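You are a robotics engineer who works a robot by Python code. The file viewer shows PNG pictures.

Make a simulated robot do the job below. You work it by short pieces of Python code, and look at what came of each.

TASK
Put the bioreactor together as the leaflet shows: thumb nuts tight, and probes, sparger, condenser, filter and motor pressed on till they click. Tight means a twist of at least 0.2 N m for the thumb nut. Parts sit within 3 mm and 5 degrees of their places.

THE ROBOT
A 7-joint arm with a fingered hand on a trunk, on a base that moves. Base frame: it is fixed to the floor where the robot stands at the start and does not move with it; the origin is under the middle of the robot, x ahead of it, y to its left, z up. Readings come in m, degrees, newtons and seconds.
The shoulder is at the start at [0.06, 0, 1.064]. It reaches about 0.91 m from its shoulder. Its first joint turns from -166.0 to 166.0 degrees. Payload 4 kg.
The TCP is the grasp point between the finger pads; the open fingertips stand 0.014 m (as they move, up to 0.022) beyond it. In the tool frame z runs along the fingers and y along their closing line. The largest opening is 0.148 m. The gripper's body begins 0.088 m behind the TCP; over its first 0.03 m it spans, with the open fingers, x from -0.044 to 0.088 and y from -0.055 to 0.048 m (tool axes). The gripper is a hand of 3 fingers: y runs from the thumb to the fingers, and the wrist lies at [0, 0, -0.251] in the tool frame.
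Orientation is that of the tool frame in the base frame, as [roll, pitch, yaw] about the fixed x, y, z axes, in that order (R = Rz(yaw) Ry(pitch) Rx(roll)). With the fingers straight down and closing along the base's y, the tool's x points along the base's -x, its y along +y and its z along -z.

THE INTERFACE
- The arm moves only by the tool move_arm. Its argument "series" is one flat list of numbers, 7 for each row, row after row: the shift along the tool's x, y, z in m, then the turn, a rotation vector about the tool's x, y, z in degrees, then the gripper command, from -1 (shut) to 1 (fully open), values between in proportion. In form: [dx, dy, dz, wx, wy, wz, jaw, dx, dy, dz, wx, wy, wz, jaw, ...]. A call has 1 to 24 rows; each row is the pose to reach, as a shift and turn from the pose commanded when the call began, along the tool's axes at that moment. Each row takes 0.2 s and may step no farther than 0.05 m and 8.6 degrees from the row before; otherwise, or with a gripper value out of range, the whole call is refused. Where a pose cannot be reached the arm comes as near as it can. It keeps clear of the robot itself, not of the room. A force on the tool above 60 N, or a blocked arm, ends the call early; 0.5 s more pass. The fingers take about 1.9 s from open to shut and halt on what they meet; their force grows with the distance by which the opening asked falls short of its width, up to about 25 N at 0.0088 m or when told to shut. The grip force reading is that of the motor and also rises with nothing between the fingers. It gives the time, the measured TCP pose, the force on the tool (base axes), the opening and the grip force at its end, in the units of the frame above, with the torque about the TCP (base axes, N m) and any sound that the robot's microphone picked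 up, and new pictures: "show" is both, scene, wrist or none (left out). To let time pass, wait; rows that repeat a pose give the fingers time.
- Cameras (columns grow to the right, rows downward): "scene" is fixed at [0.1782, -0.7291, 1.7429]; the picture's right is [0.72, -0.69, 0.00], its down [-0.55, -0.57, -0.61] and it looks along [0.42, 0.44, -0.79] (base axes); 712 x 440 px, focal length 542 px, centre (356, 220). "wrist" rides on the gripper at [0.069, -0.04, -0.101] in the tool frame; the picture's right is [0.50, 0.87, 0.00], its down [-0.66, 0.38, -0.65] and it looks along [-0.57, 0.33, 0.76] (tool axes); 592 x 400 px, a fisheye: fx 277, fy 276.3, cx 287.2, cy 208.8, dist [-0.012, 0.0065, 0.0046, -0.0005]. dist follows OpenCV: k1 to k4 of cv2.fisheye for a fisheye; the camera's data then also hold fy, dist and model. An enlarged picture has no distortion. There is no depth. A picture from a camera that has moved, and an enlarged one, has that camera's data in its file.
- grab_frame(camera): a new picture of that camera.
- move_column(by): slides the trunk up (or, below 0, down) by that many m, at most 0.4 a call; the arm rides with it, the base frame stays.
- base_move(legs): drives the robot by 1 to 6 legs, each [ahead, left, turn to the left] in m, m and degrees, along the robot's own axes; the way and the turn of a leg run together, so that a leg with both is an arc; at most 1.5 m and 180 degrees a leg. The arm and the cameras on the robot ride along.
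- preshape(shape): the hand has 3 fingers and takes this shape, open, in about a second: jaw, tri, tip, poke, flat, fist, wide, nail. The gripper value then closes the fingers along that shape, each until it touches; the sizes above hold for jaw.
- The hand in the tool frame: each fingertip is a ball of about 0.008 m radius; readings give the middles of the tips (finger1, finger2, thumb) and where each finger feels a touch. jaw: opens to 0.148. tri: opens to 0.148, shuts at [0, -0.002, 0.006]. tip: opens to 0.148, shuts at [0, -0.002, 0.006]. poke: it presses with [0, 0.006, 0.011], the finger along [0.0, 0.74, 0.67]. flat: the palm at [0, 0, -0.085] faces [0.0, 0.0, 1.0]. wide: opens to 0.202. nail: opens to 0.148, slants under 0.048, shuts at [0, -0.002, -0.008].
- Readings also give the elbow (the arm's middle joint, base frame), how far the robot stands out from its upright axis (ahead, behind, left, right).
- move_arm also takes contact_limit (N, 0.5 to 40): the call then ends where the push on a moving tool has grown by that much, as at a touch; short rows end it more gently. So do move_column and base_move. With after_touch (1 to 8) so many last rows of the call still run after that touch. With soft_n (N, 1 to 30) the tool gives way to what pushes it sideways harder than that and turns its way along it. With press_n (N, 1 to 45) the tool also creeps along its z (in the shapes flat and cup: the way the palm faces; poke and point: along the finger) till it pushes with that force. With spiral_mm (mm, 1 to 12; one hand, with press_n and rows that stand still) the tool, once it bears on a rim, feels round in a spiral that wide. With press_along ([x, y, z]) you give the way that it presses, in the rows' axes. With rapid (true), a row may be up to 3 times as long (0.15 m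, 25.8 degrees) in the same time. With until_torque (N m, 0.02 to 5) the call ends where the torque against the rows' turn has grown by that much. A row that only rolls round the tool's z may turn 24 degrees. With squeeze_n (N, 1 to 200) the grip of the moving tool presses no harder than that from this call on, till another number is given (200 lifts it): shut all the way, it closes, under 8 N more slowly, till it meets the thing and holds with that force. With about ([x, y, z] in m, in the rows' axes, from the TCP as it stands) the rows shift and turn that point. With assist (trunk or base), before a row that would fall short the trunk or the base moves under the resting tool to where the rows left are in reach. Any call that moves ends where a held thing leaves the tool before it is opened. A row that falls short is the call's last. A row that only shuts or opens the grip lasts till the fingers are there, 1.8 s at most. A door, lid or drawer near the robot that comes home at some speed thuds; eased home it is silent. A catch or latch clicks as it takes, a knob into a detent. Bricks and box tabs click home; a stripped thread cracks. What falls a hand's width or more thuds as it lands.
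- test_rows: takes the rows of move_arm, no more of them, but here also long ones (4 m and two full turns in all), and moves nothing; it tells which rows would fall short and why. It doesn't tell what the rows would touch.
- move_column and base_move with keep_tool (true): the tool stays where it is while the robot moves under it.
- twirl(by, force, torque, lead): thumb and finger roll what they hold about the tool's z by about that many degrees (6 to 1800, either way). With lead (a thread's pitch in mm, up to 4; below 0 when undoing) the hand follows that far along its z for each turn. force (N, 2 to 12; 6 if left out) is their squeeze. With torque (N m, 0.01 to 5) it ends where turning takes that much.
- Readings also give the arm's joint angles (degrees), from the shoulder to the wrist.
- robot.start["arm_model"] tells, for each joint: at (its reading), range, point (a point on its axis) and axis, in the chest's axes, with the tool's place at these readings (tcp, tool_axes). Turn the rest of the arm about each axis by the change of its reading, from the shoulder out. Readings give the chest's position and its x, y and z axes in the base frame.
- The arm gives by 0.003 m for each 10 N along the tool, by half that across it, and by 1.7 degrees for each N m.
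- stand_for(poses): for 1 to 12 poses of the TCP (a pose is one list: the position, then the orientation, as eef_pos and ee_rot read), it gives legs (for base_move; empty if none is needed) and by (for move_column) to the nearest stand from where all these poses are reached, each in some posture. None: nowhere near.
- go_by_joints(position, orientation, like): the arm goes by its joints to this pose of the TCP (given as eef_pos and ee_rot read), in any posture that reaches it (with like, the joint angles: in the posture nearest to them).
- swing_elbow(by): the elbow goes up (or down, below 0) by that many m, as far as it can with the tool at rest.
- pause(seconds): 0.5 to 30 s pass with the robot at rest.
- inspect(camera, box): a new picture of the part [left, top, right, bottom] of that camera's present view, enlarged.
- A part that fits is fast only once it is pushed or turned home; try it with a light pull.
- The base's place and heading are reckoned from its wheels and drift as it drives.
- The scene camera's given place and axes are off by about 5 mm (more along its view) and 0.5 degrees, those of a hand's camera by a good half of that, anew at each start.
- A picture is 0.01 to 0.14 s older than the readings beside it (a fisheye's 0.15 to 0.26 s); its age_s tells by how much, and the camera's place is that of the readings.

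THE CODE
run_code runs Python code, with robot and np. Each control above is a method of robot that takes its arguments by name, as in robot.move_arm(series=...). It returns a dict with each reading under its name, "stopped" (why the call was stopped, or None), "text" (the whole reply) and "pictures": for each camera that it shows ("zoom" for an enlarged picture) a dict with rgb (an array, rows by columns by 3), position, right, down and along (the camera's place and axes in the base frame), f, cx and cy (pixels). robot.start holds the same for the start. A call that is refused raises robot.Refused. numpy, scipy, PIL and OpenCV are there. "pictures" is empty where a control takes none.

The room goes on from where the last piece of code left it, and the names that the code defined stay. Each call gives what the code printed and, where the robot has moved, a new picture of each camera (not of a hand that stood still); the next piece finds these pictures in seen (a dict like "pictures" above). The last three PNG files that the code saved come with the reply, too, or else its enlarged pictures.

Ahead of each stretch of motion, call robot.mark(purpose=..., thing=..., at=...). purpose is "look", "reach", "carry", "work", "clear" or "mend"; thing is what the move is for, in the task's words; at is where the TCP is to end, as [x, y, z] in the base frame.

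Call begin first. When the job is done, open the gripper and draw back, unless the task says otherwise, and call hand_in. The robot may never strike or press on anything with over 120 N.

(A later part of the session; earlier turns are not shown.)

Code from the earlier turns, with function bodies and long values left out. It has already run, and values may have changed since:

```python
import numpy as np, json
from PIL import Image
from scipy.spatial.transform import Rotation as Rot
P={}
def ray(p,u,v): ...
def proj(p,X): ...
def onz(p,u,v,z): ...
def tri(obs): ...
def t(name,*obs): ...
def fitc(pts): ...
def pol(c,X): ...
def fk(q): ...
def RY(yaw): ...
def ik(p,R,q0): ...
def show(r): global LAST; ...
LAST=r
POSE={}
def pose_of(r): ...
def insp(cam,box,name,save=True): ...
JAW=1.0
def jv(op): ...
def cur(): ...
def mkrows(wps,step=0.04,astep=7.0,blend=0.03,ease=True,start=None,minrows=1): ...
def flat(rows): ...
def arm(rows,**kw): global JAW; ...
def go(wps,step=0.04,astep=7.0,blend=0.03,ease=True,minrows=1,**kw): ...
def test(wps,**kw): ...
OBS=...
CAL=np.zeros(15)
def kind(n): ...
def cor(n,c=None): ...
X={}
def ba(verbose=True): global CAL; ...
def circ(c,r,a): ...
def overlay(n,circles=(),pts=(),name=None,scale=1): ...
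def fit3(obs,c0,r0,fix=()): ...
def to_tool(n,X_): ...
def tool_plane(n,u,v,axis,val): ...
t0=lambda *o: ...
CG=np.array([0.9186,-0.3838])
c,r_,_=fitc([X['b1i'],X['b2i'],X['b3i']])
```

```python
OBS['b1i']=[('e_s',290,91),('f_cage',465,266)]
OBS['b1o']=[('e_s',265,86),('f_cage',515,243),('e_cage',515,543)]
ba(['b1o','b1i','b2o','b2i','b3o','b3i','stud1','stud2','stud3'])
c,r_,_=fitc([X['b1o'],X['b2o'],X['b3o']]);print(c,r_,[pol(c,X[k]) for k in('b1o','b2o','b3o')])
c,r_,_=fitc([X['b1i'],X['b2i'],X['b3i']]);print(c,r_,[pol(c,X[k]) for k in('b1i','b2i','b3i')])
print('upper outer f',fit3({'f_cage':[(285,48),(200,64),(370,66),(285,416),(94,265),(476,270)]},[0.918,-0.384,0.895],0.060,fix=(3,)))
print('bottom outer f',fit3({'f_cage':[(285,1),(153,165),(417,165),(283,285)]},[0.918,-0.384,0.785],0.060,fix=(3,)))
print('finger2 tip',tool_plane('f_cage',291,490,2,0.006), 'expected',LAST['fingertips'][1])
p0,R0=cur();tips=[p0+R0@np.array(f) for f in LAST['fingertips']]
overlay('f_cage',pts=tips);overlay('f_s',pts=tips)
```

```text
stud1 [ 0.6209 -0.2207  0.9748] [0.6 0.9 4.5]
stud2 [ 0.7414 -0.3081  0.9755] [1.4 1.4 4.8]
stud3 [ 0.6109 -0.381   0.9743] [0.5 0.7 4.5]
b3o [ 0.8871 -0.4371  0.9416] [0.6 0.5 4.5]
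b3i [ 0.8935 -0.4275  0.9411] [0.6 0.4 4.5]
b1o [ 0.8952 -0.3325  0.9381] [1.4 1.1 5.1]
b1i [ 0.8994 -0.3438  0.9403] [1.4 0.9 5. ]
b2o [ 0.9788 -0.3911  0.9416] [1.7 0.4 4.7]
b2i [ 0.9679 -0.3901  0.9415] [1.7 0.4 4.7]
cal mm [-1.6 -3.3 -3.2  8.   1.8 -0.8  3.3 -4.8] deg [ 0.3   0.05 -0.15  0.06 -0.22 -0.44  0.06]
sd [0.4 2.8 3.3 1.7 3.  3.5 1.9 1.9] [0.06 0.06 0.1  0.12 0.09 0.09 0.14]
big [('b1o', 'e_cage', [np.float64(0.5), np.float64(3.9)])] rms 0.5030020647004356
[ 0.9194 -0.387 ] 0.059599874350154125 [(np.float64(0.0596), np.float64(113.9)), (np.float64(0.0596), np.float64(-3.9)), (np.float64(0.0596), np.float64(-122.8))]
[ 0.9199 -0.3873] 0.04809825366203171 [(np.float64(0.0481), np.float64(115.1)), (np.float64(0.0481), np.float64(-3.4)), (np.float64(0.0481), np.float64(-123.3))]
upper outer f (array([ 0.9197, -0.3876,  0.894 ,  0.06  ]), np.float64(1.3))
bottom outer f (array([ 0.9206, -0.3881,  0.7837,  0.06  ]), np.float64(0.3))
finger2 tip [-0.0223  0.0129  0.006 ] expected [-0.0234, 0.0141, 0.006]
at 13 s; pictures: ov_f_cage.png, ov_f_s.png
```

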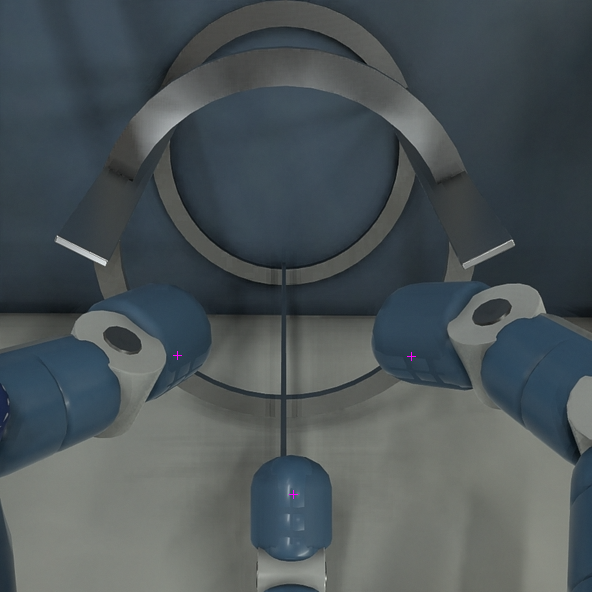

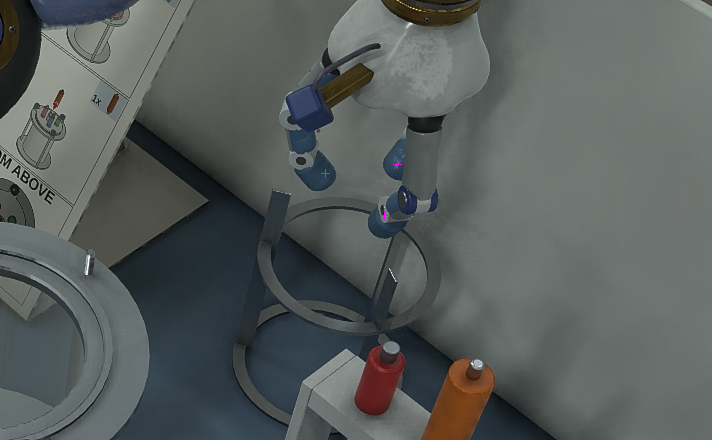

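```python
r=robot.inspect(camera='wrist',box=[180,50,400,270]);print(r.keys());print(r['text'])
p=insp('wrist',[180,50,400,270],'f_cage2',0)
print(P['f_cage']['position'],p['position'],P['f_cage']['age_s'],p['age_s'],P['f_cage']['along'],p['along'])
d=np.abs(p['rgb'].astype(int)-P['f_cage']['rgb'].astype(int)).max(2);Image.fromarray(np.clip(d*4,0,255).astype(np.uint8)).save('diff.png')
print(POSE['f_cage'][0]+POSE['f_cage'][1]@[0.069,-0.04,-0.101])
```

```text
dict_keys(['stopped', 'text', '2.23 times; it has an f, cx and cy of its own', 'pictures'])
2.23 times; it has an f, cx and cy of its own
[ 0.838  -0.3802  1.0761] [ 0.838  -0.3802  1.0761] 0.215 0.215 [ 0.6537 -0.0407 -0.7557] [ 0.6537 -0.0407 -0.7557]
[ 0.8384 -0.3808  1.0753]
at 13 s; pictures: diff.png
```

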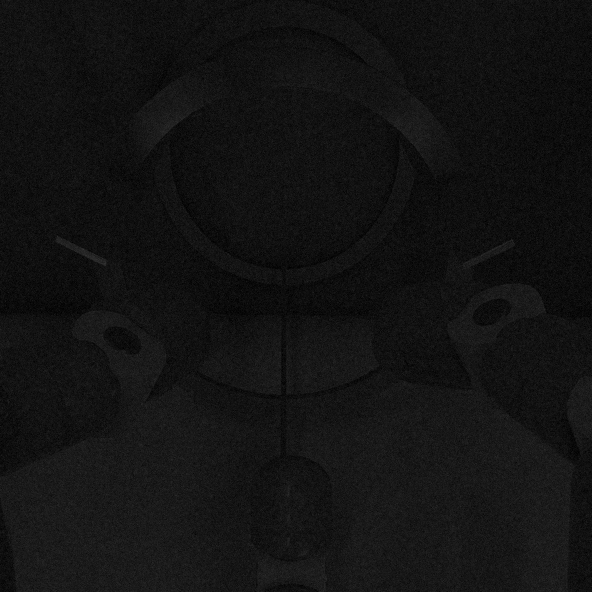

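```python
def rest(s=0.5):
    r=show(robot.pause(seconds=s));print([l for l in r['text'].split('\n') if 'finger' in l or 'touch' in l or 'sound' in l]);return r
rest()
p=insp('wrist',[180,50,400,270],'f_cage2',0)
print(P['f_cage']['position'],p['position'])
d=np.abs(p['rgb'].astype(int)-P['f_cage']['rgb'].astype(int)).max(2);Image.fromarray(np.clip(d*4,0,255).astype(np.uint8)).save('diff.png')
p0,R0=cur();tips=[p0+R0@np.array(f) for f in LAST['fingertips']]
overlay('f_cage2',pts=tips)
```

```text
{'time_s': 13.4, 'eef_pos': [0.9178, -0.3856, 0.974], 'ee_rot': [179.9, 0.0, 146.7], 'wrist_force': [-0.2, -0.4, -0.1], 'moment': [-0.02, 0.01, -0.02], 'opening': 0.0412, 'grip_force': 0.1} stopped: None
['fingertips: [[0.0243, 0.0147, 0.0066], [-0.0234, 0.0141, 0.006], [0.0005, -0.0279, 0.0057]]']
[ 0.838  -0.3802  1.0761] [ 0.8379 -0.3792  1.0738]
at 13 s; pictures: scene, wrist, diff.png, ov_f_cage2.png
```

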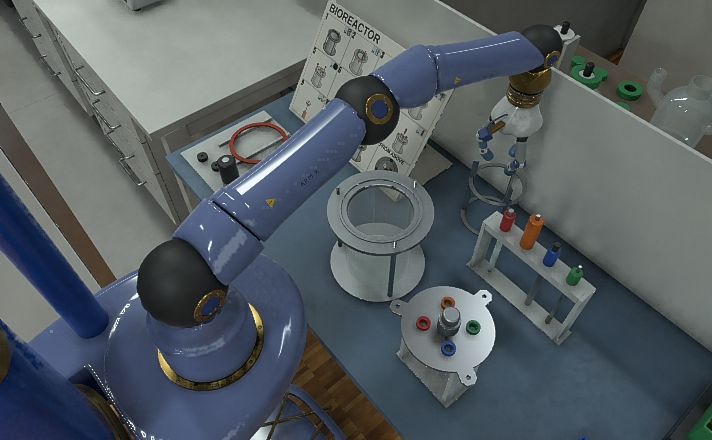

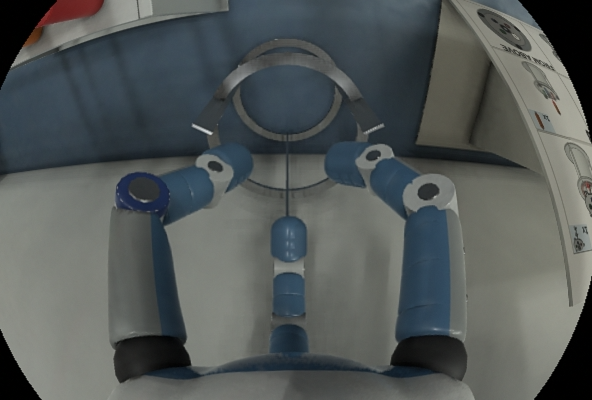

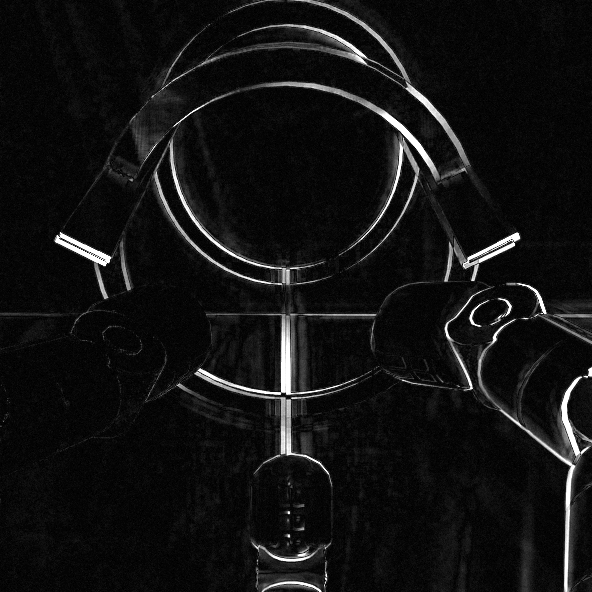

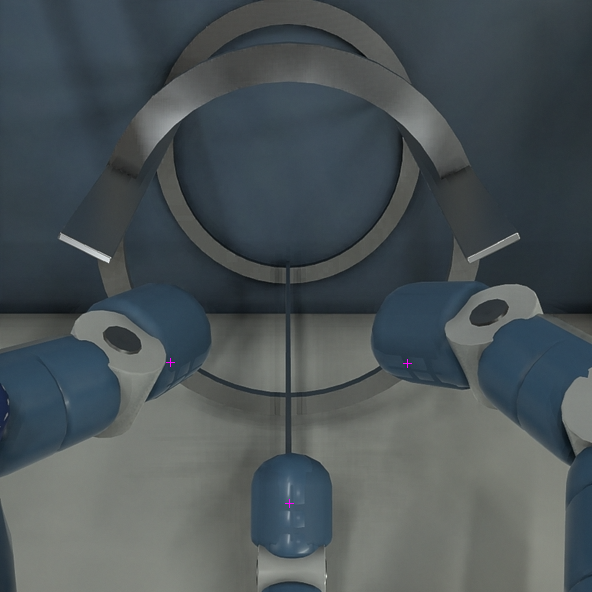

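```python
print([onz(cor('f_cage2'),u,v,0.941) for u,v in [(60,236),(111,259),(519,236),(469,260)]])
print('upper outer',fit3({'f_cage2':[(290,43),(289,413),(98,262),(479,268)]},[0.918,-0.384,0.894],0.060,fix=(2,3)))
robot.mark(purpose='reach',thing='baffle cage',at=[0.9192,-0.3865,0.941])
r=go([([0.9192,-0.3865,0.941],146.4,None)],step=0.015)
robot.mark(purpose='reach',thing='baffle cage',at=[0.9192,-0.3865,0.941])
r=arm([[0,0,0,0,0,0,jv(o)] for o in (0.048,0.054,0.059,0.063)])
rest()
p=insp('wrist',[130,60,450,330],'g_cage')
p=insp('scene',[450,120,550,240],'g_s')
```

```text
[array([ 0.8852, -0.4342,  0.941 ]), array([ 0.8912, -0.4242,  0.941 ]), array([ 0.891 , -0.3325,  0.941 ]), array([ 0.896 , -0.3428,  0.941 ])]
upper outer (array([ 0.9181, -0.385 ,  0.894 ,  0.06  ]), np.float64(6.1))
{'time_s': 14.8, 'eef_pos': [0.9179, -0.387, 0.9417], 'ee_rot': [-180.0, -0.1, 146.2], 'wrist_force': [-0.6, 0.1, 1.2], 'moment': [0.02, 0.0, 0.02], 'opening': 0.0412, 'grip_force': 0.0} stopped: None
fingertips: [[0.0243, 0.0147, 0.0066], [-0.0234, 0.0141, 0.006], [0.0005, -0.0279, 0.0057]]
{'time_s': 16.5, 'eef_pos': [0.9179, -0.3868, 0.9418], 'ee_rot': [-179.9, 0.0, 146.3], 'wrist_force': [0.0, -0.7, 0.3], 'moment': [0.0, 0.0, 0.0], 'opening': 0.0613, 'grip_force': 0.0} stopped: None
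mean force: [-0.07, 0.08, 0.17] | fingertips: [[0.0342, 0.0187, 0.0058], [-0.0343, 0.0194, 0.0057], [-0.0002, -0.0381, 0.0061]] | touch: [[0.0392, 0.0261, 0.0059], [-0.045, 0.026, 0.0003], [-0.0029, -0.0462, 0.0072]]
{'time_s': 17.0, 'eef_pos': [0.918, -0.3869, 0.9418], 'ee_rot': [180.0, 0.0, 146.3], 'wrist_force': [0.0, 0.9, 0.7], 'moment': [0.03, -0.08, -0.01], 'opening': 0.0616, 'grip_force': 0.1} stopped: None
['fingertips: [[0.0342, 0.0187, 0.0058], [-0.0343, 0.0194, 0.0057], [-0.0002, -0.0396, 0.0064]]', 'touch: [[0.0386, 0.0264, 0.0065], [-0.0447, 0.0262, -0.0001], [-0.0029, -0.0466, 0.0064]]']
at 17 s; pictures: scene, wrist, g_cage.png, g_s.png
```

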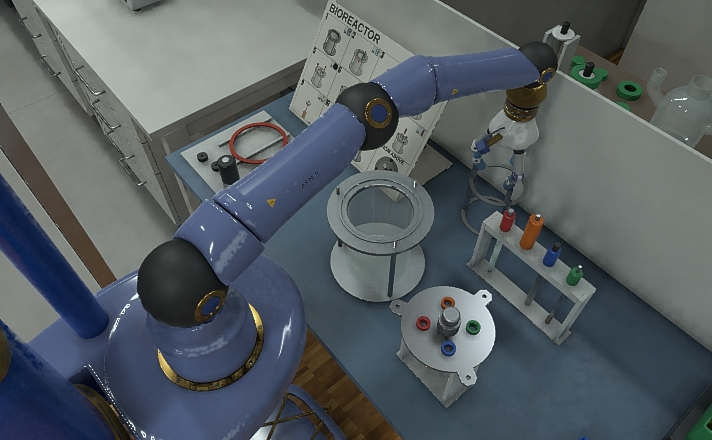

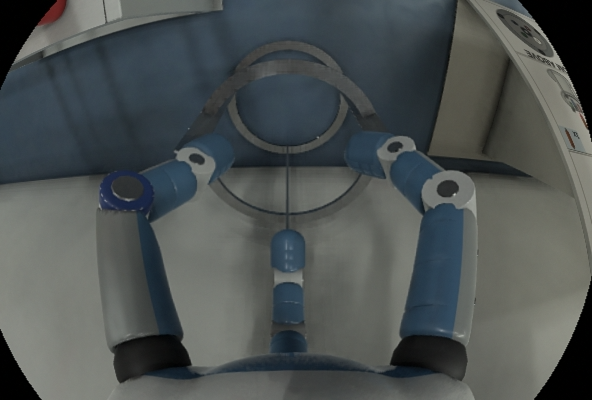

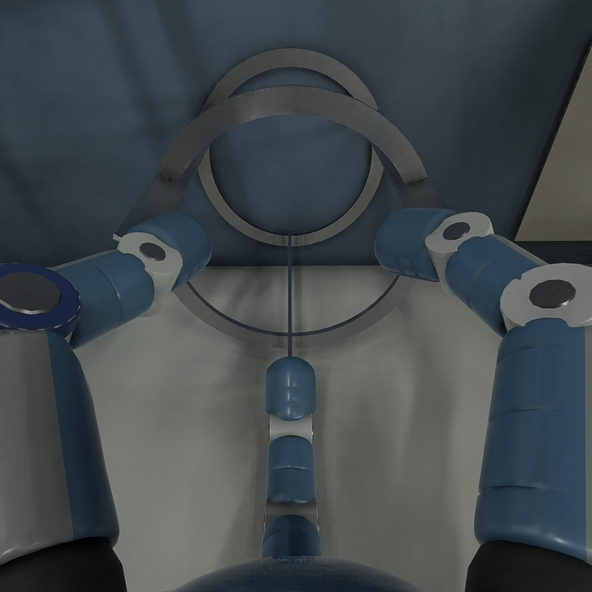

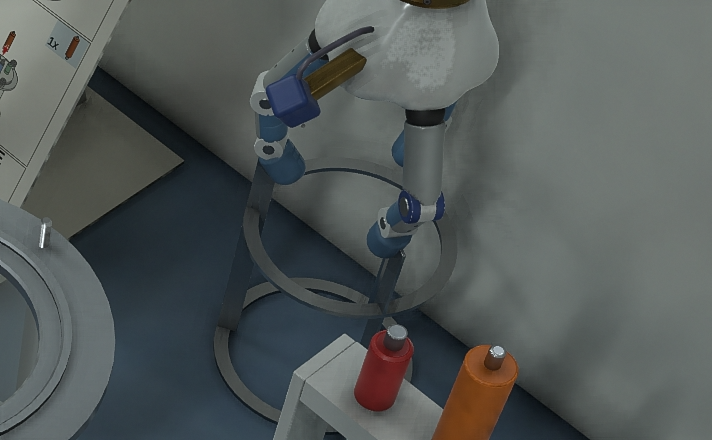

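```python
p=insp('wrist',[160,110,250,200],'g_th')
p=insp('wrist',[330,105,420,195],'g_f1')
p=insp('scene',[468,140,528,195],'g_s2')
for nm,o,z in [('upper',{'g_cage':[(292,85),(290,349),(215,107),(375,107),(200,310),(385,313)]},0.894),('bottom',{'g_cage':[(292,48),(290,246),(198,160),(384,160)]},0.784)]:
    c,e=fit3(o,[0.918,-0.384,z],0.060,fix=(3,));print(nm,c,e,to_tool('g_cage',c[:3]))
for nm,o,z in [('upper',{'g_s':[(244,222),(456,245),(350,315),(350,157)]},0.894),('bottom',{'g_s':[(214,350),(315,277),(250,409)]},0.784)]:
    c,e=fit3(o,[0.918,-0.384,z],0.060,fix=(2,3));print(nm,c,e,to_tool('g_cage',c[:3]))
p0,R0=cur();tips=[p0+R0@np.array(f) for f in LAST['fingertips']+LAST['touch']]
overlay('g_th',pts=tips);overlay('g_f1',pts=tips);overlay('g_s2',pts=tips)
```

```text
upper [ 0.9206 -0.3845  0.8883  0.06  ] 4.7 [-0.0008  0.0034  0.0535]
bottom [ 0.921  -0.3854  0.7803  0.06  ] 0.9 [-0.0017  0.0029  0.1615]
upper [ 0.9196 -0.3886  0.894   0.06  ] 1.7 [-0.0023 -0.0006  0.0478]
bottom [ 0.9203 -0.3873  0.784   0.06  ] 2.9 [-0.0021  0.0009  0.1578]
at 17 s; pictures: ov_g_th.png, ov_g_f1.png, ov_g_s2.png
```

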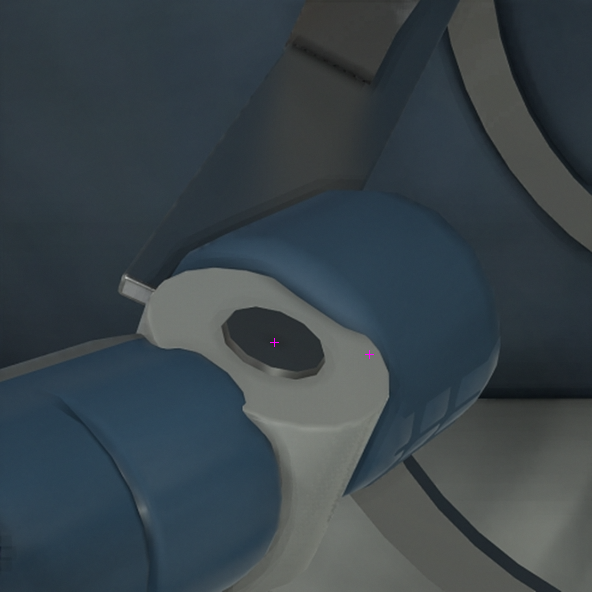

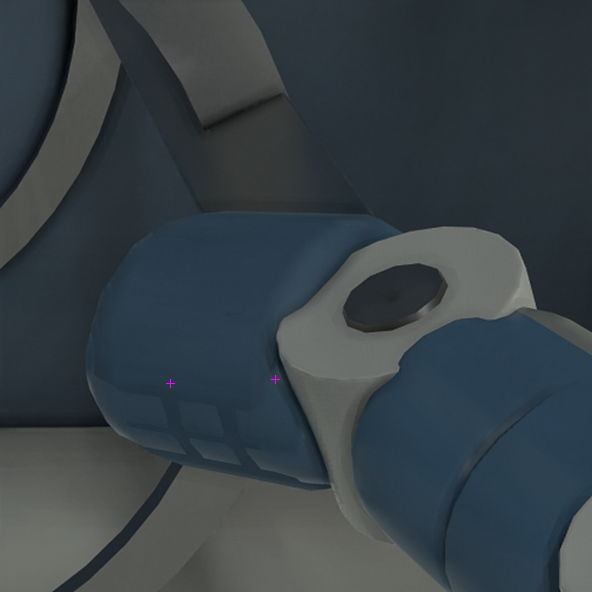

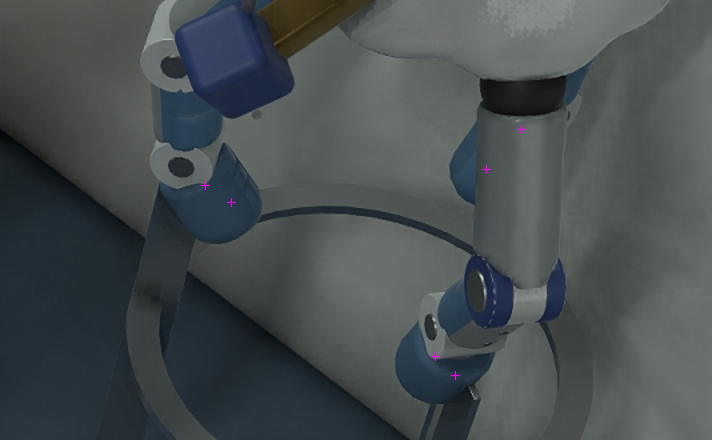

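```python
robot.mark(purpose='reach',thing='baffle cage',at=[0.9205,-0.387,0.937])
r=arm([[0,0,0,0,0,0,jv(0.046)],[-0.0022,0.0014,0.002,0,0,0,jv(0.044)],[-0.0024,0.0016,0.005,0,0,0,jv(0.044)],[-0.0024,0.0016,0.005,0,0,0,jv(0.051)],[-0.0024,0.0016,0.005,0,0,0,jv(0.057)]])
rest()
```

```text
{'time_s': 18.7, 'eef_pos': [0.9223, -0.3864, 0.9366], 'ee_rot': [-179.9, -0.1, 146.2], 'wrist_force': [0.5, -0.1, 0.3], 'moment': [0.0, 0.01, 0.0], 'opening': 0.0588, 'grip_force': 0.0} stopped: None
mean force: [-0.41, 0.16, 0.77] | fingertips: [[0.0311, 0.0181, 0.0056], [-0.035, 0.02, 0.0062], [0.0009, -0.0358, 0.0061]]
{'time_s': 19.2, 'eef_pos': [0.9223, -0.3864, 0.9366], 'ee_rot': [-179.9, -0.1, 146.2], 'wrist_force': [-0.3, -0.2, -0.1], 'moment': [-0.03, 0.0, -0.01], 'opening': 0.0569, 'grip_force': 0.2} stopped: None
['fingertips: [[0.0311, 0.0181, 0.0056], [-0.0318, 0.0187, 0.0065], [0.0009, -0.0358, 0.0061]]']
at 19 s; pictures: scene, wrist
```

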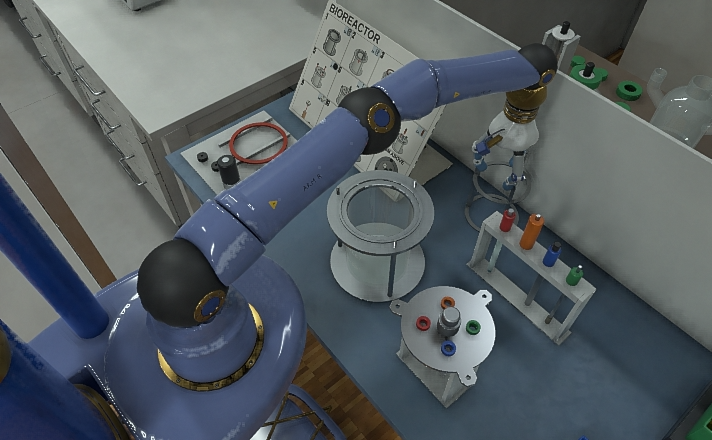

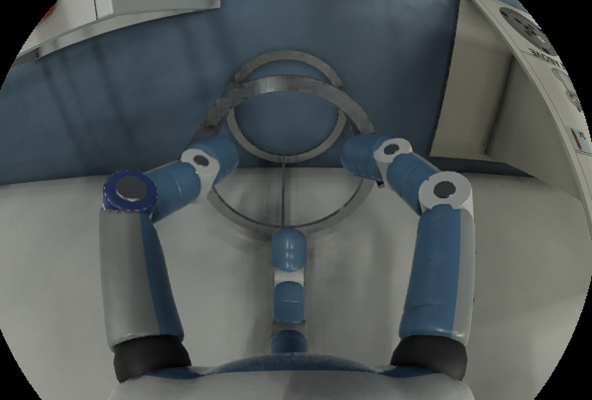

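```python
p=insp('wrist',[160,40,420,260],'h_cage')
p=insp('scene',[450,120,550,240],'h_s')
```

```text
at 19 s; pictures: h_cage.png, h_s.png
```

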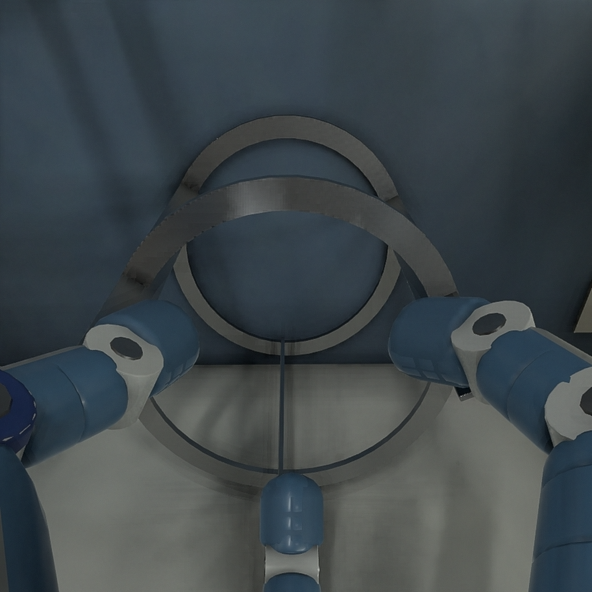

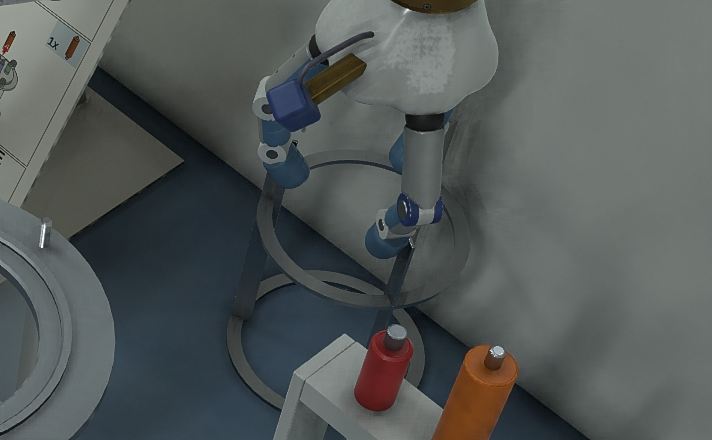

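```python
for nm,o,z in [('upper',{'h_cage':[(287,176),(285,488),(200,195),(380,203),(190,460),(400,450)]},0.894),('bottom',{'h_cage':[(290,116),(283,355),(200,318),(370,320),(220,138),(360,142)]},0.784)]:
    c,e=fit3(o,[0.93,-0.388,z],0.060,fix=(3,));print(nm,c,e,to_tool('h_cage',c[:3]))
for nm,o,z in [('upper',{'h_s':[(257,213),(470,238),(362,307),(362,149)]},0.894),('bottom',{'h_s':[(227,345),(328,270),(425,355)]},0.784)]:
    c,e=fit3(o,[0.93,-0.388,z],0.060,fix=(2,3));print(nm,c,e,to_tool('h_cage',c[:3]))
print([onz(cor('h_cage'),u,v,0.781) for u,v in [(205,364),(380,364)]])
print([onz(cor('h_cage'),u,v,z) for u,v,z in [(283,341,0.784),(281,470,0.894),(190,186,0.784),(390,198,0.784)]])
test([([0.9223,-0.3864,0.965],None,jv(0.04)),([0.927,-0.389,0.965],86,None),([0.927,-0.389,0.897],86,None)])
```

```text
upper [ 0.9303 -0.39    0.8908  0.06  ] 2.2 [-0.0087  0.0016  0.0458]
bottom [ 0.9308 -0.3896  0.7824  0.06  ] 0.9 [-0.0091  0.0023  0.1542]
upper [ 0.9299 -0.3903  0.894   0.06  ] 2.5 [-0.0086  0.001   0.0426]
bottom [ 0.9319 -0.389   0.784   0.06  ] 1.4 [-0.0097  0.0035  0.1526]
[array([ 0.9944, -0.4433,  0.781 ]), array([ 1.0011, -0.3378,  0.781 ])]
[array([ 0.9801, -0.395 ,  0.784 ]), array([ 0.9771, -0.3946,  0.894 ]), array([ 0.8955, -0.4328,  0.784 ]), array([ 0.9068, -0.3386,  0.784 ])]
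13 every row is in reach
fingertips at the last pose, as now bent (base frame): [[0.947, -0.358, 0.891], [0.941, -0.422, 0.891], [0.89, -0.387, 0.89]]
at 19 s; pictures: scene, wrist
```

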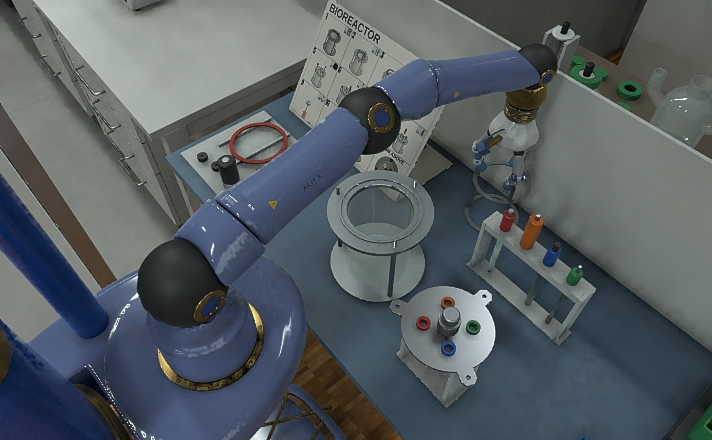

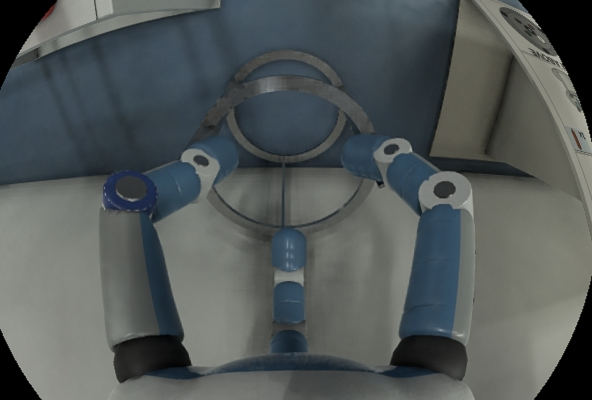

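```python
robot.mark(purpose='mend',thing='baffle cage',at=[0.927,-0.389,0.894])
r=go([([0.9223,-0.3864,0.938],None,jv(0.04)),([0.9223,-0.3864,0.965],None,None),([0.926,-0.389,0.965],204,None),([0.927,-0.389,0.894],204,None)],step=0.025,astep=8,blend=0.01)
r=arm([[0,0,0,0,0,0,jv(o)] for o in (0.052,0.062,0.069,0.075)])
rest()
p=insp('scene',[450,120,550,240],'i_s')
```

```text
{'time_s': 22.7, 'eef_pos': [0.923, -0.3879, 0.8925], 'ee_rot': [-179.9, -0.2, -156.2], 'wrist_force': [0.9, 0.4, 1.1], 'moment': [-0.01, 0.05, 0.02], 'opening': 0.0393, 'grip_force': 0.1} stopped: None
fingertips: [[0.0222, 0.0128, 0.006], [-0.0238, 0.0141, 0.0057], [0.0006, -0.0285, 0.0068]] | touch: [[0.0392, 0.0212, -0.0001], -, -]
{'time_s': 26.6, 'eef_pos': [0.9228, -0.3896, 0.8963], 'ee_rot': [179.8, 0.2, -156.0], 'wrist_force': [-3.0, 0.2, 10.6], 'moment': [0.21, 0.01, 0.01], 'opening': 0.0719, 'grip_force': 0.1} stopped: None
mean force: [-0.91, 0.38, 4.82] | fingertips: [[0.038, 0.0204, 0.0061], [-0.037, 0.0209, 0.0062], [-0.0003, -0.0427, 0.0064]] | touch: [[0.0473, 0.0263, 0.0047], [-0.0451, 0.0246, 0.0046], [-0.0008, -0.0505, 0.0053]]
{'time_s': 27.1, 'eef_pos': [0.9233, -0.389, 0.8987], 'ee_rot': [179.8, 0.1, -156.0], 'wrist_force': [-3.8, 0.5, 10.6], 'moment': [0.21, 0.07, 0.01], 'opening': 0.0719, 'grip_force': 0.1} stopped: None
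['fingertips: [[0.0386, 0.0216, 0.006], [-0.037, 0.0209, 0.0062], [-0.0003, -0.0427, 0.0064]]', 'touch: [[0.0459, 0.0266, 0.0051], [-0.0456, 0.0262, 0.0065], [-0.0013, -0.0511, 0.0051]]']
at 27 s; pictures: scene, wrist, i_s.png
```

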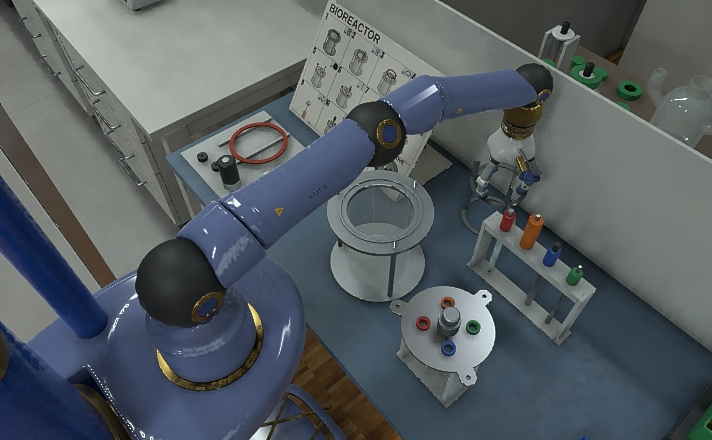

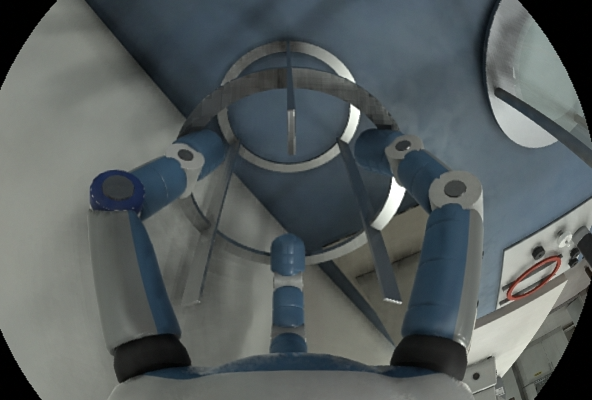

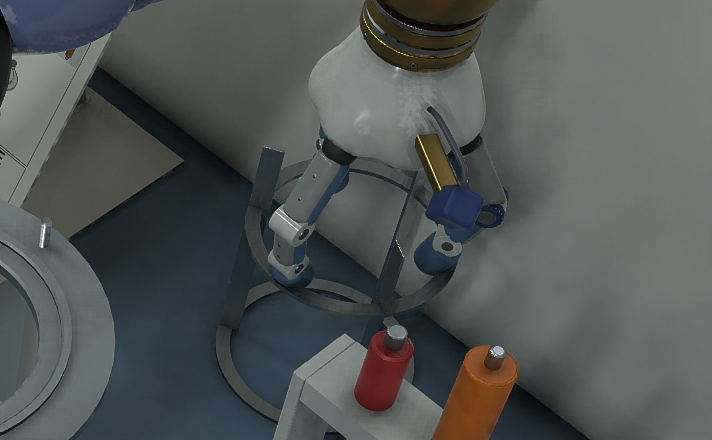

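```python
robot.mark(purpose='mend',thing='baffle cage',at=[0.90,-0.378,0.908])
p0,R0=cur()
r=arm([list(R0.T@np.array(d))+[0,0,0,JAW] for d in ([0,0,0.004],[0,0,0.008],[-0.003,0.001,0.012],[-0.010,0.004,0.014],[-0.018,0.008,0.014],[-0.022,0.010,0.014])])
rest(1.0)
p=insp('scene',[440,115,540,235],'j_s')
```

```text
{'time_s': 28.8, 'eef_pos': [0.9027, -0.3786, 0.9076], 'ee_rot': [-179.7, 0.3, -156.0], 'wrist_force': [0.3, -0.3, -0.6], 'moment': [0.01, 0.02, -0.04], 'opening': 0.0717, 'grip_force': 0.0} stopped: None
fingertips: [[0.0368, 0.0222, 0.0059], [-0.0386, 0.0223, 0.0057], [0.0002, -0.0436, 0.0062]]
{'time_s': 29.8, 'eef_pos': [0.9028, -0.3787, 0.9077], 'ee_rot': [-179.7, 0.2, -156.0], 'wrist_force': [-0.5, -0.7, -0.2], 'moment': [-0.01, 0.02, -0.01], 'opening': 0.0737, 'grip_force': 0.0} stopped: None
['fingertips: [[0.0392, 0.0227, 0.0062], [-0.0397, 0.0229, 0.0057], [0.0002, -0.045, 0.0063]]']
at 30 s; pictures: scene, wrist, j_s.png
```

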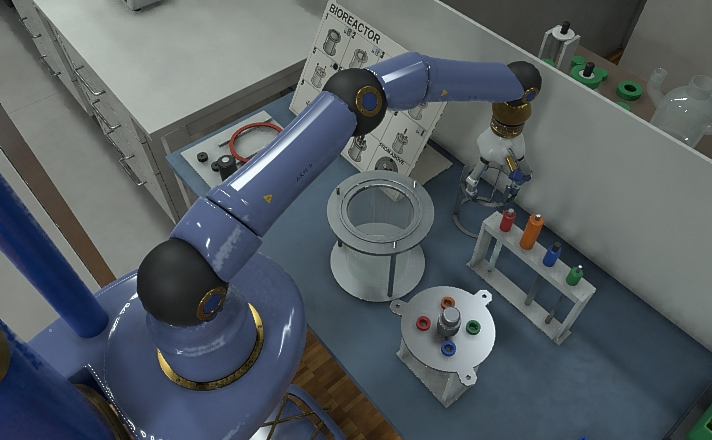

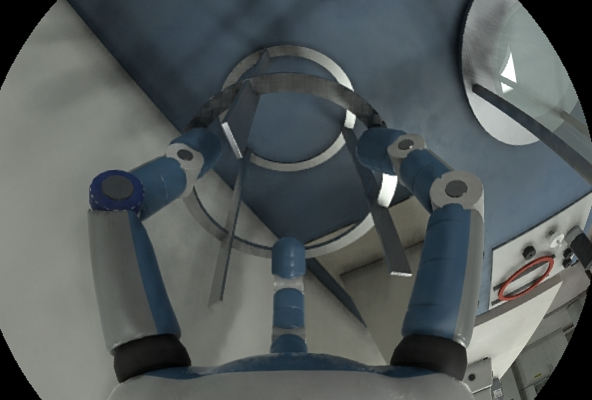

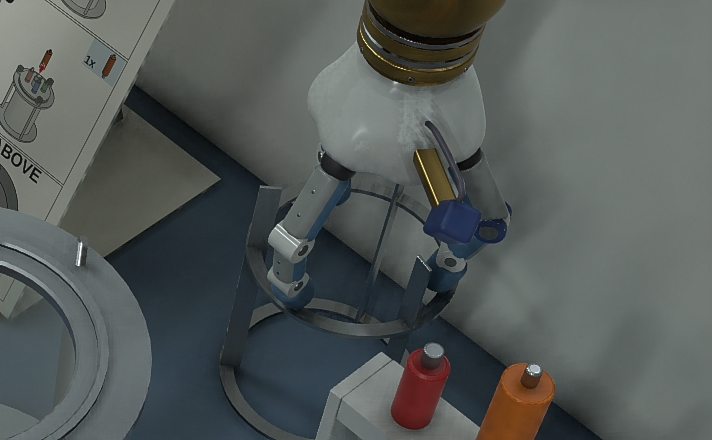

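```python
p=insp('wrist',[160,40,430,320],'j_cage')
```

```text
at 30 s; pictures: j_cage.png
```

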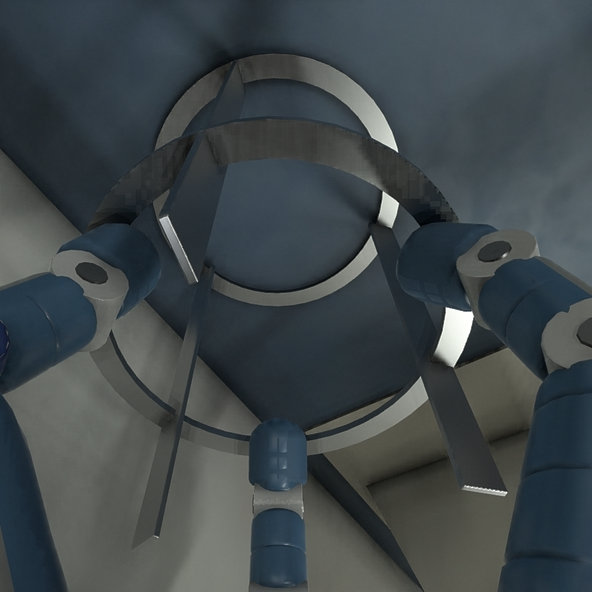

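```python
for z in (0.938,0.941,0.944):
  for nm,L in dict(out=[(163,217),(132,546),(507,493)],inn=[(195,282),(158,537),(463,487)]).items():
    pts=[onz(cor('j_cage'),u,v,z) for u,v in L];c,r_,_=fitc(pts);print(z,nm,c,round(r_,4),[pol(c,q)[1] for q in pts])
print(fit3({'j_cage':[(275,54),(275,306),(156,140),(398,155),(200,80),(360,85),(350,283)]},[0.9,-0.378,0.784],0.060,fix=(3,)))
print(fit3({'j_cage':[(275,118),(150,160),(400,165),(250,456),(130,410),(420,408),(473,320)]},[0.9,-0.378,0.893],0.060,fix=(3,)))
print([onz(cor('j_s'),u,v,0.941) for u,v in [(259,186),(282,188),(416,257),(431,269)]])
```

```text
0.938 out [ 0.9061 -0.3751] 0.0601 [np.float64(-108.4), np.float64(8.8), np.float64(129.9)]
0.938 inn [ 0.9077 -0.3748] 0.0489 [np.float64(-110.2), np.float64(11.5), np.float64(130.9)]
0.941 out [ 0.9039 -0.3781] 0.0576 [np.float64(-108.4), np.float64(8.8), np.float64(129.9)]
0.941 inn [ 0.9054 -0.3778] 0.0468 [np.float64(-110.2), np.float64(11.5), np.float64(130.9)]
0.944 out [ 0.9017 -0.3811] 0.055 [np.float64(-108.4), np.float64(8.8), np.float64(129.9)]
0.944 inn [ 0.9032 -0.3808] 0.0447 [np.float64(-110.2), np.float64(11.5), np.float64(130.9)]
(array([ 0.907 , -0.3763,  0.7829,  0.06  ]), np.float64(1.1))
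(array([ 0.9075, -0.3758,  0.8917,  0.06  ]), np.float64(6.5))
[array([ 0.8665, -0.3293,  0.941 ]), array([ 0.8747, -0.339 ,  0.941 ]), array([ 0.8876, -0.4211,  0.941 ]), array([ 0.8865, -0.4318,  0.941 ])]
at 30 s; pictures: none, as the robot has not moved
```

```python
CG=np.array([0.9068,-0.376])
robot.mark(purpose='mend',thing='baffle cage',at=[*CG,0.941])
r=go([([0.904,-0.378,0.966],204,None),([*CG,0.972],160.3,jv(0.136)),([*CG,0.955],160.3,None)],step=0.025,astep=8,blend=0.01)
rest()
p=insp('wrist',[110,40,470,340],'k_cage')
```

```text
{'time_s': 32.3, 'eef_pos': [0.9081, -0.3769, 0.9533], 'ee_rot': [-180.0, 0.0, 160.5], 'wrist_force': [-0.2, 0.8, 0.0], 'moment': [0.03, -0.01, 0.0], 'opening': 0.1339, 'grip_force': 0.1} stopped: None
fingertips: [[0.0657, 0.038, 0.0063], [-0.0658, 0.0372, 0.0063], [-0.0004, -0.0768, 0.0067]]
{'time_s': 32.8, 'eef_pos': [0.9083, -0.3771, 0.9532], 'ee_rot': [-179.9, -0.1, 160.6], 'wrist_force': [-0.6, -0.1, 0.4], 'moment': [-0.01, -0.02, 0.02], 'opening': 0.1363, 'grip_force': 0.0} stopped: None
['fingertips: [[0.0657, 0.038, 0.0063], [-0.0658, 0.0372, 0.0063], [0.0002, -0.0758, 0.0051]]']
at 33 s; pictures: scene, wrist, k_cage.png
```

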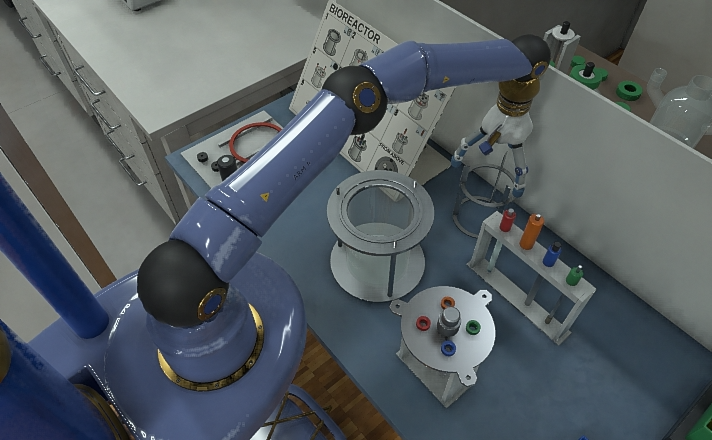

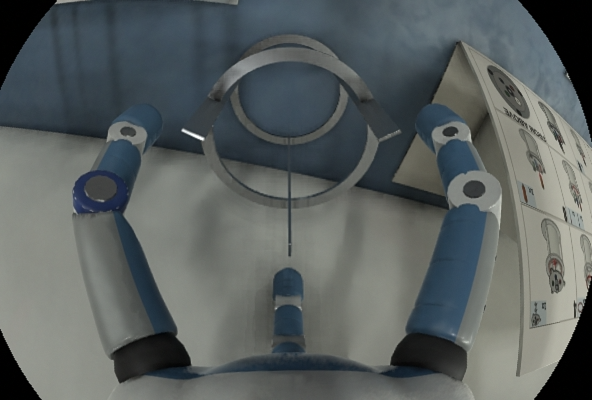

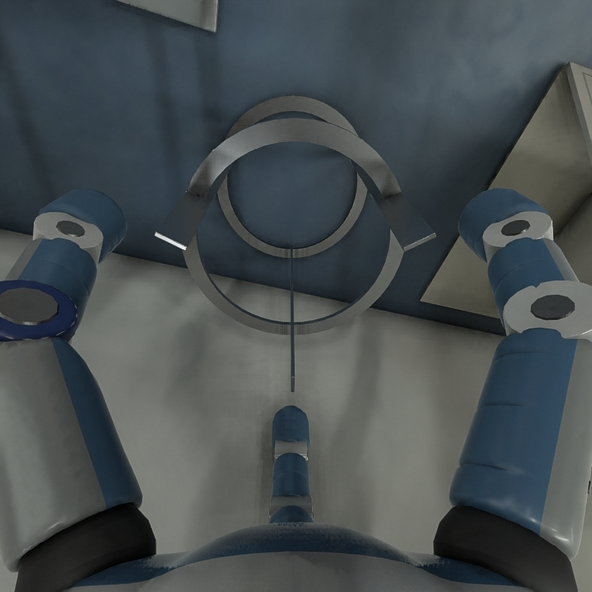

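```python
L=[]
for n in P:
    if n in POSE and P[n].get('cam')=='wrist':
        p=P[n];p0,R0=POSE[n];L.append(np.r_[R0.T@(p['position']-p0),R0.T@p['right'],R0.T@p['down'],R0.T@p['along']])
L=np.unique(np.array(L).round(6),axis=0);print(len(L),L.mean(0),L.std(0))
MPOS=np.array([0.0693,-0.04,-0.1008]);_r=np.array([0.5,np.sqrt(3)/2,0]);_h=np.array([-np.sqrt(3)/2,0.5,0]);_z=np.array([0,0,1.])
_a=np.arctan2(0.654,0.7565);MROT=np.array([_r,np.cos(_a)*_h-np.sin(_a)*_z,np.sin(_a)*_h+np.cos(_a)*_z]).T
def tcam(n,c=None):
    c=CAL if c is None else c
    p=dict(P[n]);p['position']=MPOS+MROT@c[:3];M=MROT@Rot.from_rotvec(c[3:6]).as_matrix();p['right'],p['down'],p['along']=M.T;return p
for z in (0.011,0.013,0.015):
  pts=[onz(tcam('k_cage'),u,v,z) for u,v in [(155,235),(436,235),(293,391)]];c,r_,_=fitc(pts);print(z,c,round(r_,4),[pol(c,q)[1] for q in pts])
  pts=[onz(tcam('k_cage'),u,v,z) for u,v in [(186,248),(404,248),(293,378)]];c,r_,_=fitc(pts);print(z,c,round(r_,4),[pol(c,q)[1] for q in pts])
```

```text
11 [ 0.0689 -0.0388 -0.1014  0.4998  0.8661 -0.0001 -0.6548  0.3778 -0.6546
 -0.567   0.3273  0.756 ] [0.0011 0.0008 0.0008 0.0012 0.0007 0.0012 0.0014 0.001  0.0012 0.0009
 0.0015 0.001 ]
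0.011 [ 0.0067 -0.003 ] 0.0579 [np.float64(-90.7), np.float64(30.3), np.float64(150.1)]
0.011 [ 0.006  -0.0028] 0.0469 [np.float64(-89.1), np.float64(28.7), np.float64(150.1)]
0.013 [ 0.0055 -0.0023] 0.0589 [np.float64(-90.7), np.float64(30.3), np.float64(150.1)]
0.013 [ 0.0048 -0.002 ] 0.0478 [np.float64(-89.1), np.float64(28.7), np.float64(150.1)]
0.015 [ 0.0043 -0.0016] 0.06 [np.float64(-90.7), np.float64(30.3), np.float64(150.1)]
0.015 [ 0.0036 -0.0013] 0.0486 [np.float64(-89.1), np.float64(28.7), np.float64(150.1)]
at 33 s; pictures: none, as the robot has not moved
```

```python
MPOS=np.array([0.069,-0.0392,-0.1013])
P['full']=dict(robot.start['pictures']['wrist'])
def circ_from(cam,L,rtrue,zs):
    best=None
    for z in zs:
        pts=[onz(cam,u,v,z) for u,v in L];c,r_,e=fitc(pts)
        if best is None or abs(r_-rtrue)<best[0]: best=(abs(r_-rtrue),c,z,e,[pol(c,q)[1] for q in pts])
    return best[1].round(4),round(best[2],4),round(best[3],4),best[4][:3]
zs=np.arange(-0.06,0.2,0.0002)
print('held outer',circ_from(tcam('full'),[(291,110),(184,305),(402,302)],0.0597,zs))
print('held inner',circ_from(tcam('full'),[(293,152),(200,302),(384,299)],0.048,zs))
print('held bottom',circ_from(tcam('full'),[(288,41),(288,172),(219,103),(360,103)],0.060,zs))
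print('now outer',circ_from(tcam('k_cage'),[(155,235),(436,235),(293,391)],0.0597,zs))
print('now upper',circ_from(tcam('k_cage'),[(293,118),(293,334),(190,186),(398,186)],0.060,zs))
print('now bottom',circ_from(tcam('k_cage'),[(293,96),(292,258),(217,190),(367,190)],0.060,zs))
print('tips',circ_from(tcam('k_cage'),[(90,222),(492,222),(292,422)],0.076,zs))
p=insp('wrist',[100,85,180,165],'k_th');p=insp('wrist',[398,85,478,165],'k_f1');p=insp('wrist',[250,230,330,310],'k_f2')
```

```text
held outer (array([0.0023, 0.0001]), np.float64(-0.0404), np.float64(0.0), [np.float64(-31.3), np.float64(-151.1), np.float64(88.5)])
held inner (array([ 0.0028, -0.0011]), np.float64(-0.0414), np.float64(0.0), [np.float64(-30.0), np.float64(-152.6), np.float64(89.2)])
held bottom (array([ 0.0021, -0.0001]), np.float64(0.1184), np.float64(0.0004), [np.float64(-31.5), np.float64(151.0), np.float64(-110.4)])
now outer (array([ 0.0043, -0.0009]), np.float64(0.014), np.float64(0.0), [np.float64(-90.7), np.float64(30.3), np.float64(150.1)])
now upper (array([ 0.0037, -0.0007]), np.float64(0.0634), np.float64(0.0004), [np.float64(-30.8), np.float64(149.6), np.float64(-86.6)])
now bottom (array([ 0.0033, -0.0007]), np.float64(0.1712), np.float64(0.0001), [np.float64(-29.8), np.float64(149.5), np.float64(-120.8)])
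tips (array([ 0.0045, -0.0031]), np.float64(0.0044), np.float64(0.0), [np.float64(-91.1), np.float64(30.8), np.float64(149.1)])
at 33 s; pictures: k_th.png, k_f1.png, k_f2.png
```

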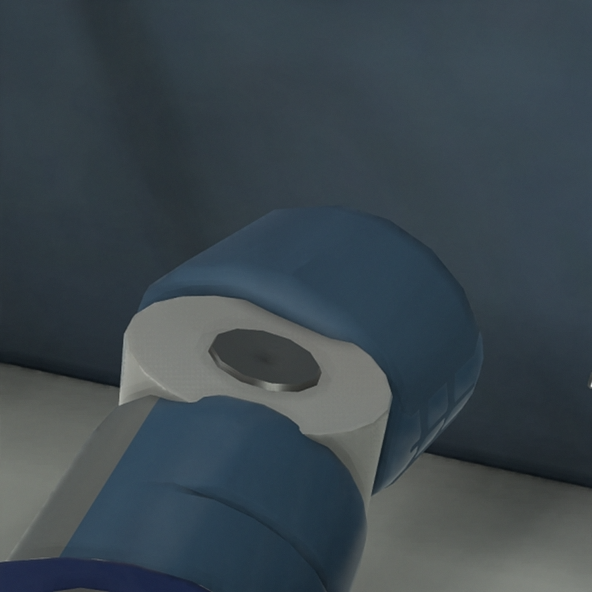

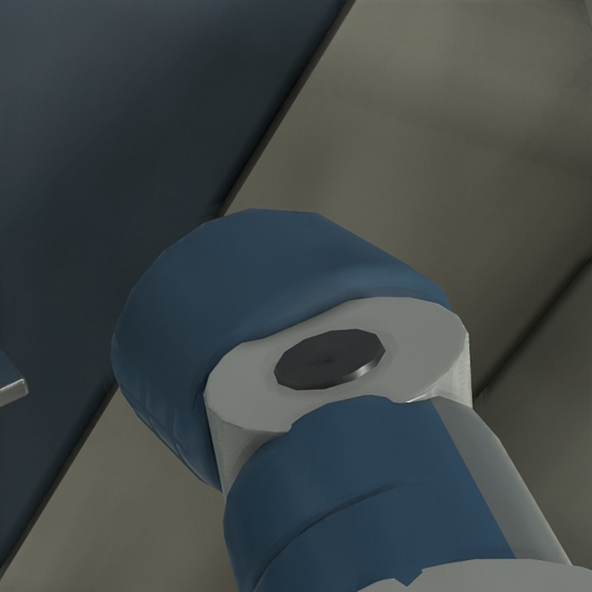

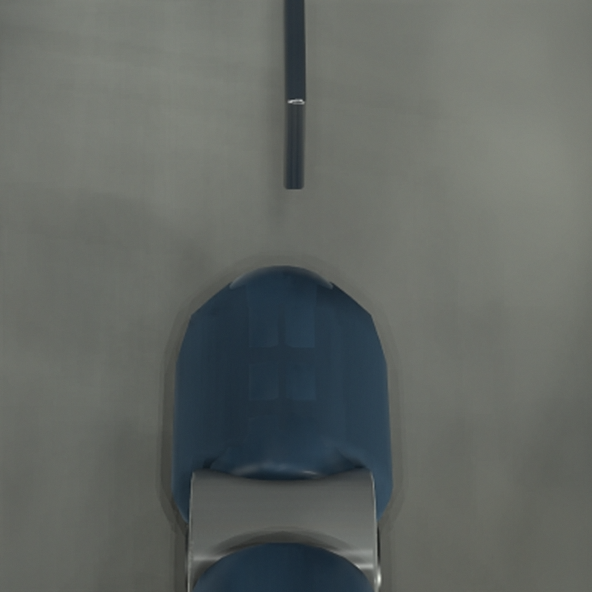

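```python
robot.mark(purpose='reach',thing='baffle cage',at=[0.9068,-0.376,0.940])
r=arm([[0.001,0.0002,0.007,0,0,0,JAW],[0.0015,0.0003,0.013,0,0,0,JAW],[0.0015,0.0003,0.013,0,0,0,-1]],squeeze_n=10)
rest()
p=insp('wrist',[110,40,470,340],'l_cage')
```

```text
{'time_s': 35.1, 'eef_pos': [0.907, -0.3754, 0.9417], 'ee_rot': [-179.8, -0.1, 160.6], 'wrist_force': [0.5, 0.3, 0.0], 'moment': [-0.01, 0.0, 0.0], 'opening': 0.1157, 'grip_force': 10.0} stopped: None
fingertips: [[0.0566, 0.0331, 0.0057], [-0.0558, 0.0314, 0.0055], [0.0, -0.0672, 0.0057]] | touch: [[0.0527, 0.0309, 0.0062], [-0.0509, 0.0291, 0.0056], [0.0017, -0.0624, 0.0056]]
{'time_s': 35.6, 'eef_pos': [0.907, -0.3754, 0.9417], 'ee_rot': [-179.8, -0.1, 160.6], 'wrist_force': [0.3, 0.2, 0.3], 'moment': [0.01, 0.03, -0.01], 'opening': 0.1157, 'grip_force': 9.6} stopped: None
['fingertips: [[0.0566, 0.0331, 0.0057], [-0.0558, 0.0314, 0.0055], [0.0, -0.0672, 0.0057]]', 'touch: [[0.0525, 0.0302, 0.0053], [-0.0505, 0.0289, 0.0061], [0.0014, -0.0617, 0.0051]]']
at 36 s; pictures: scene, wrist, l_cage.png
```

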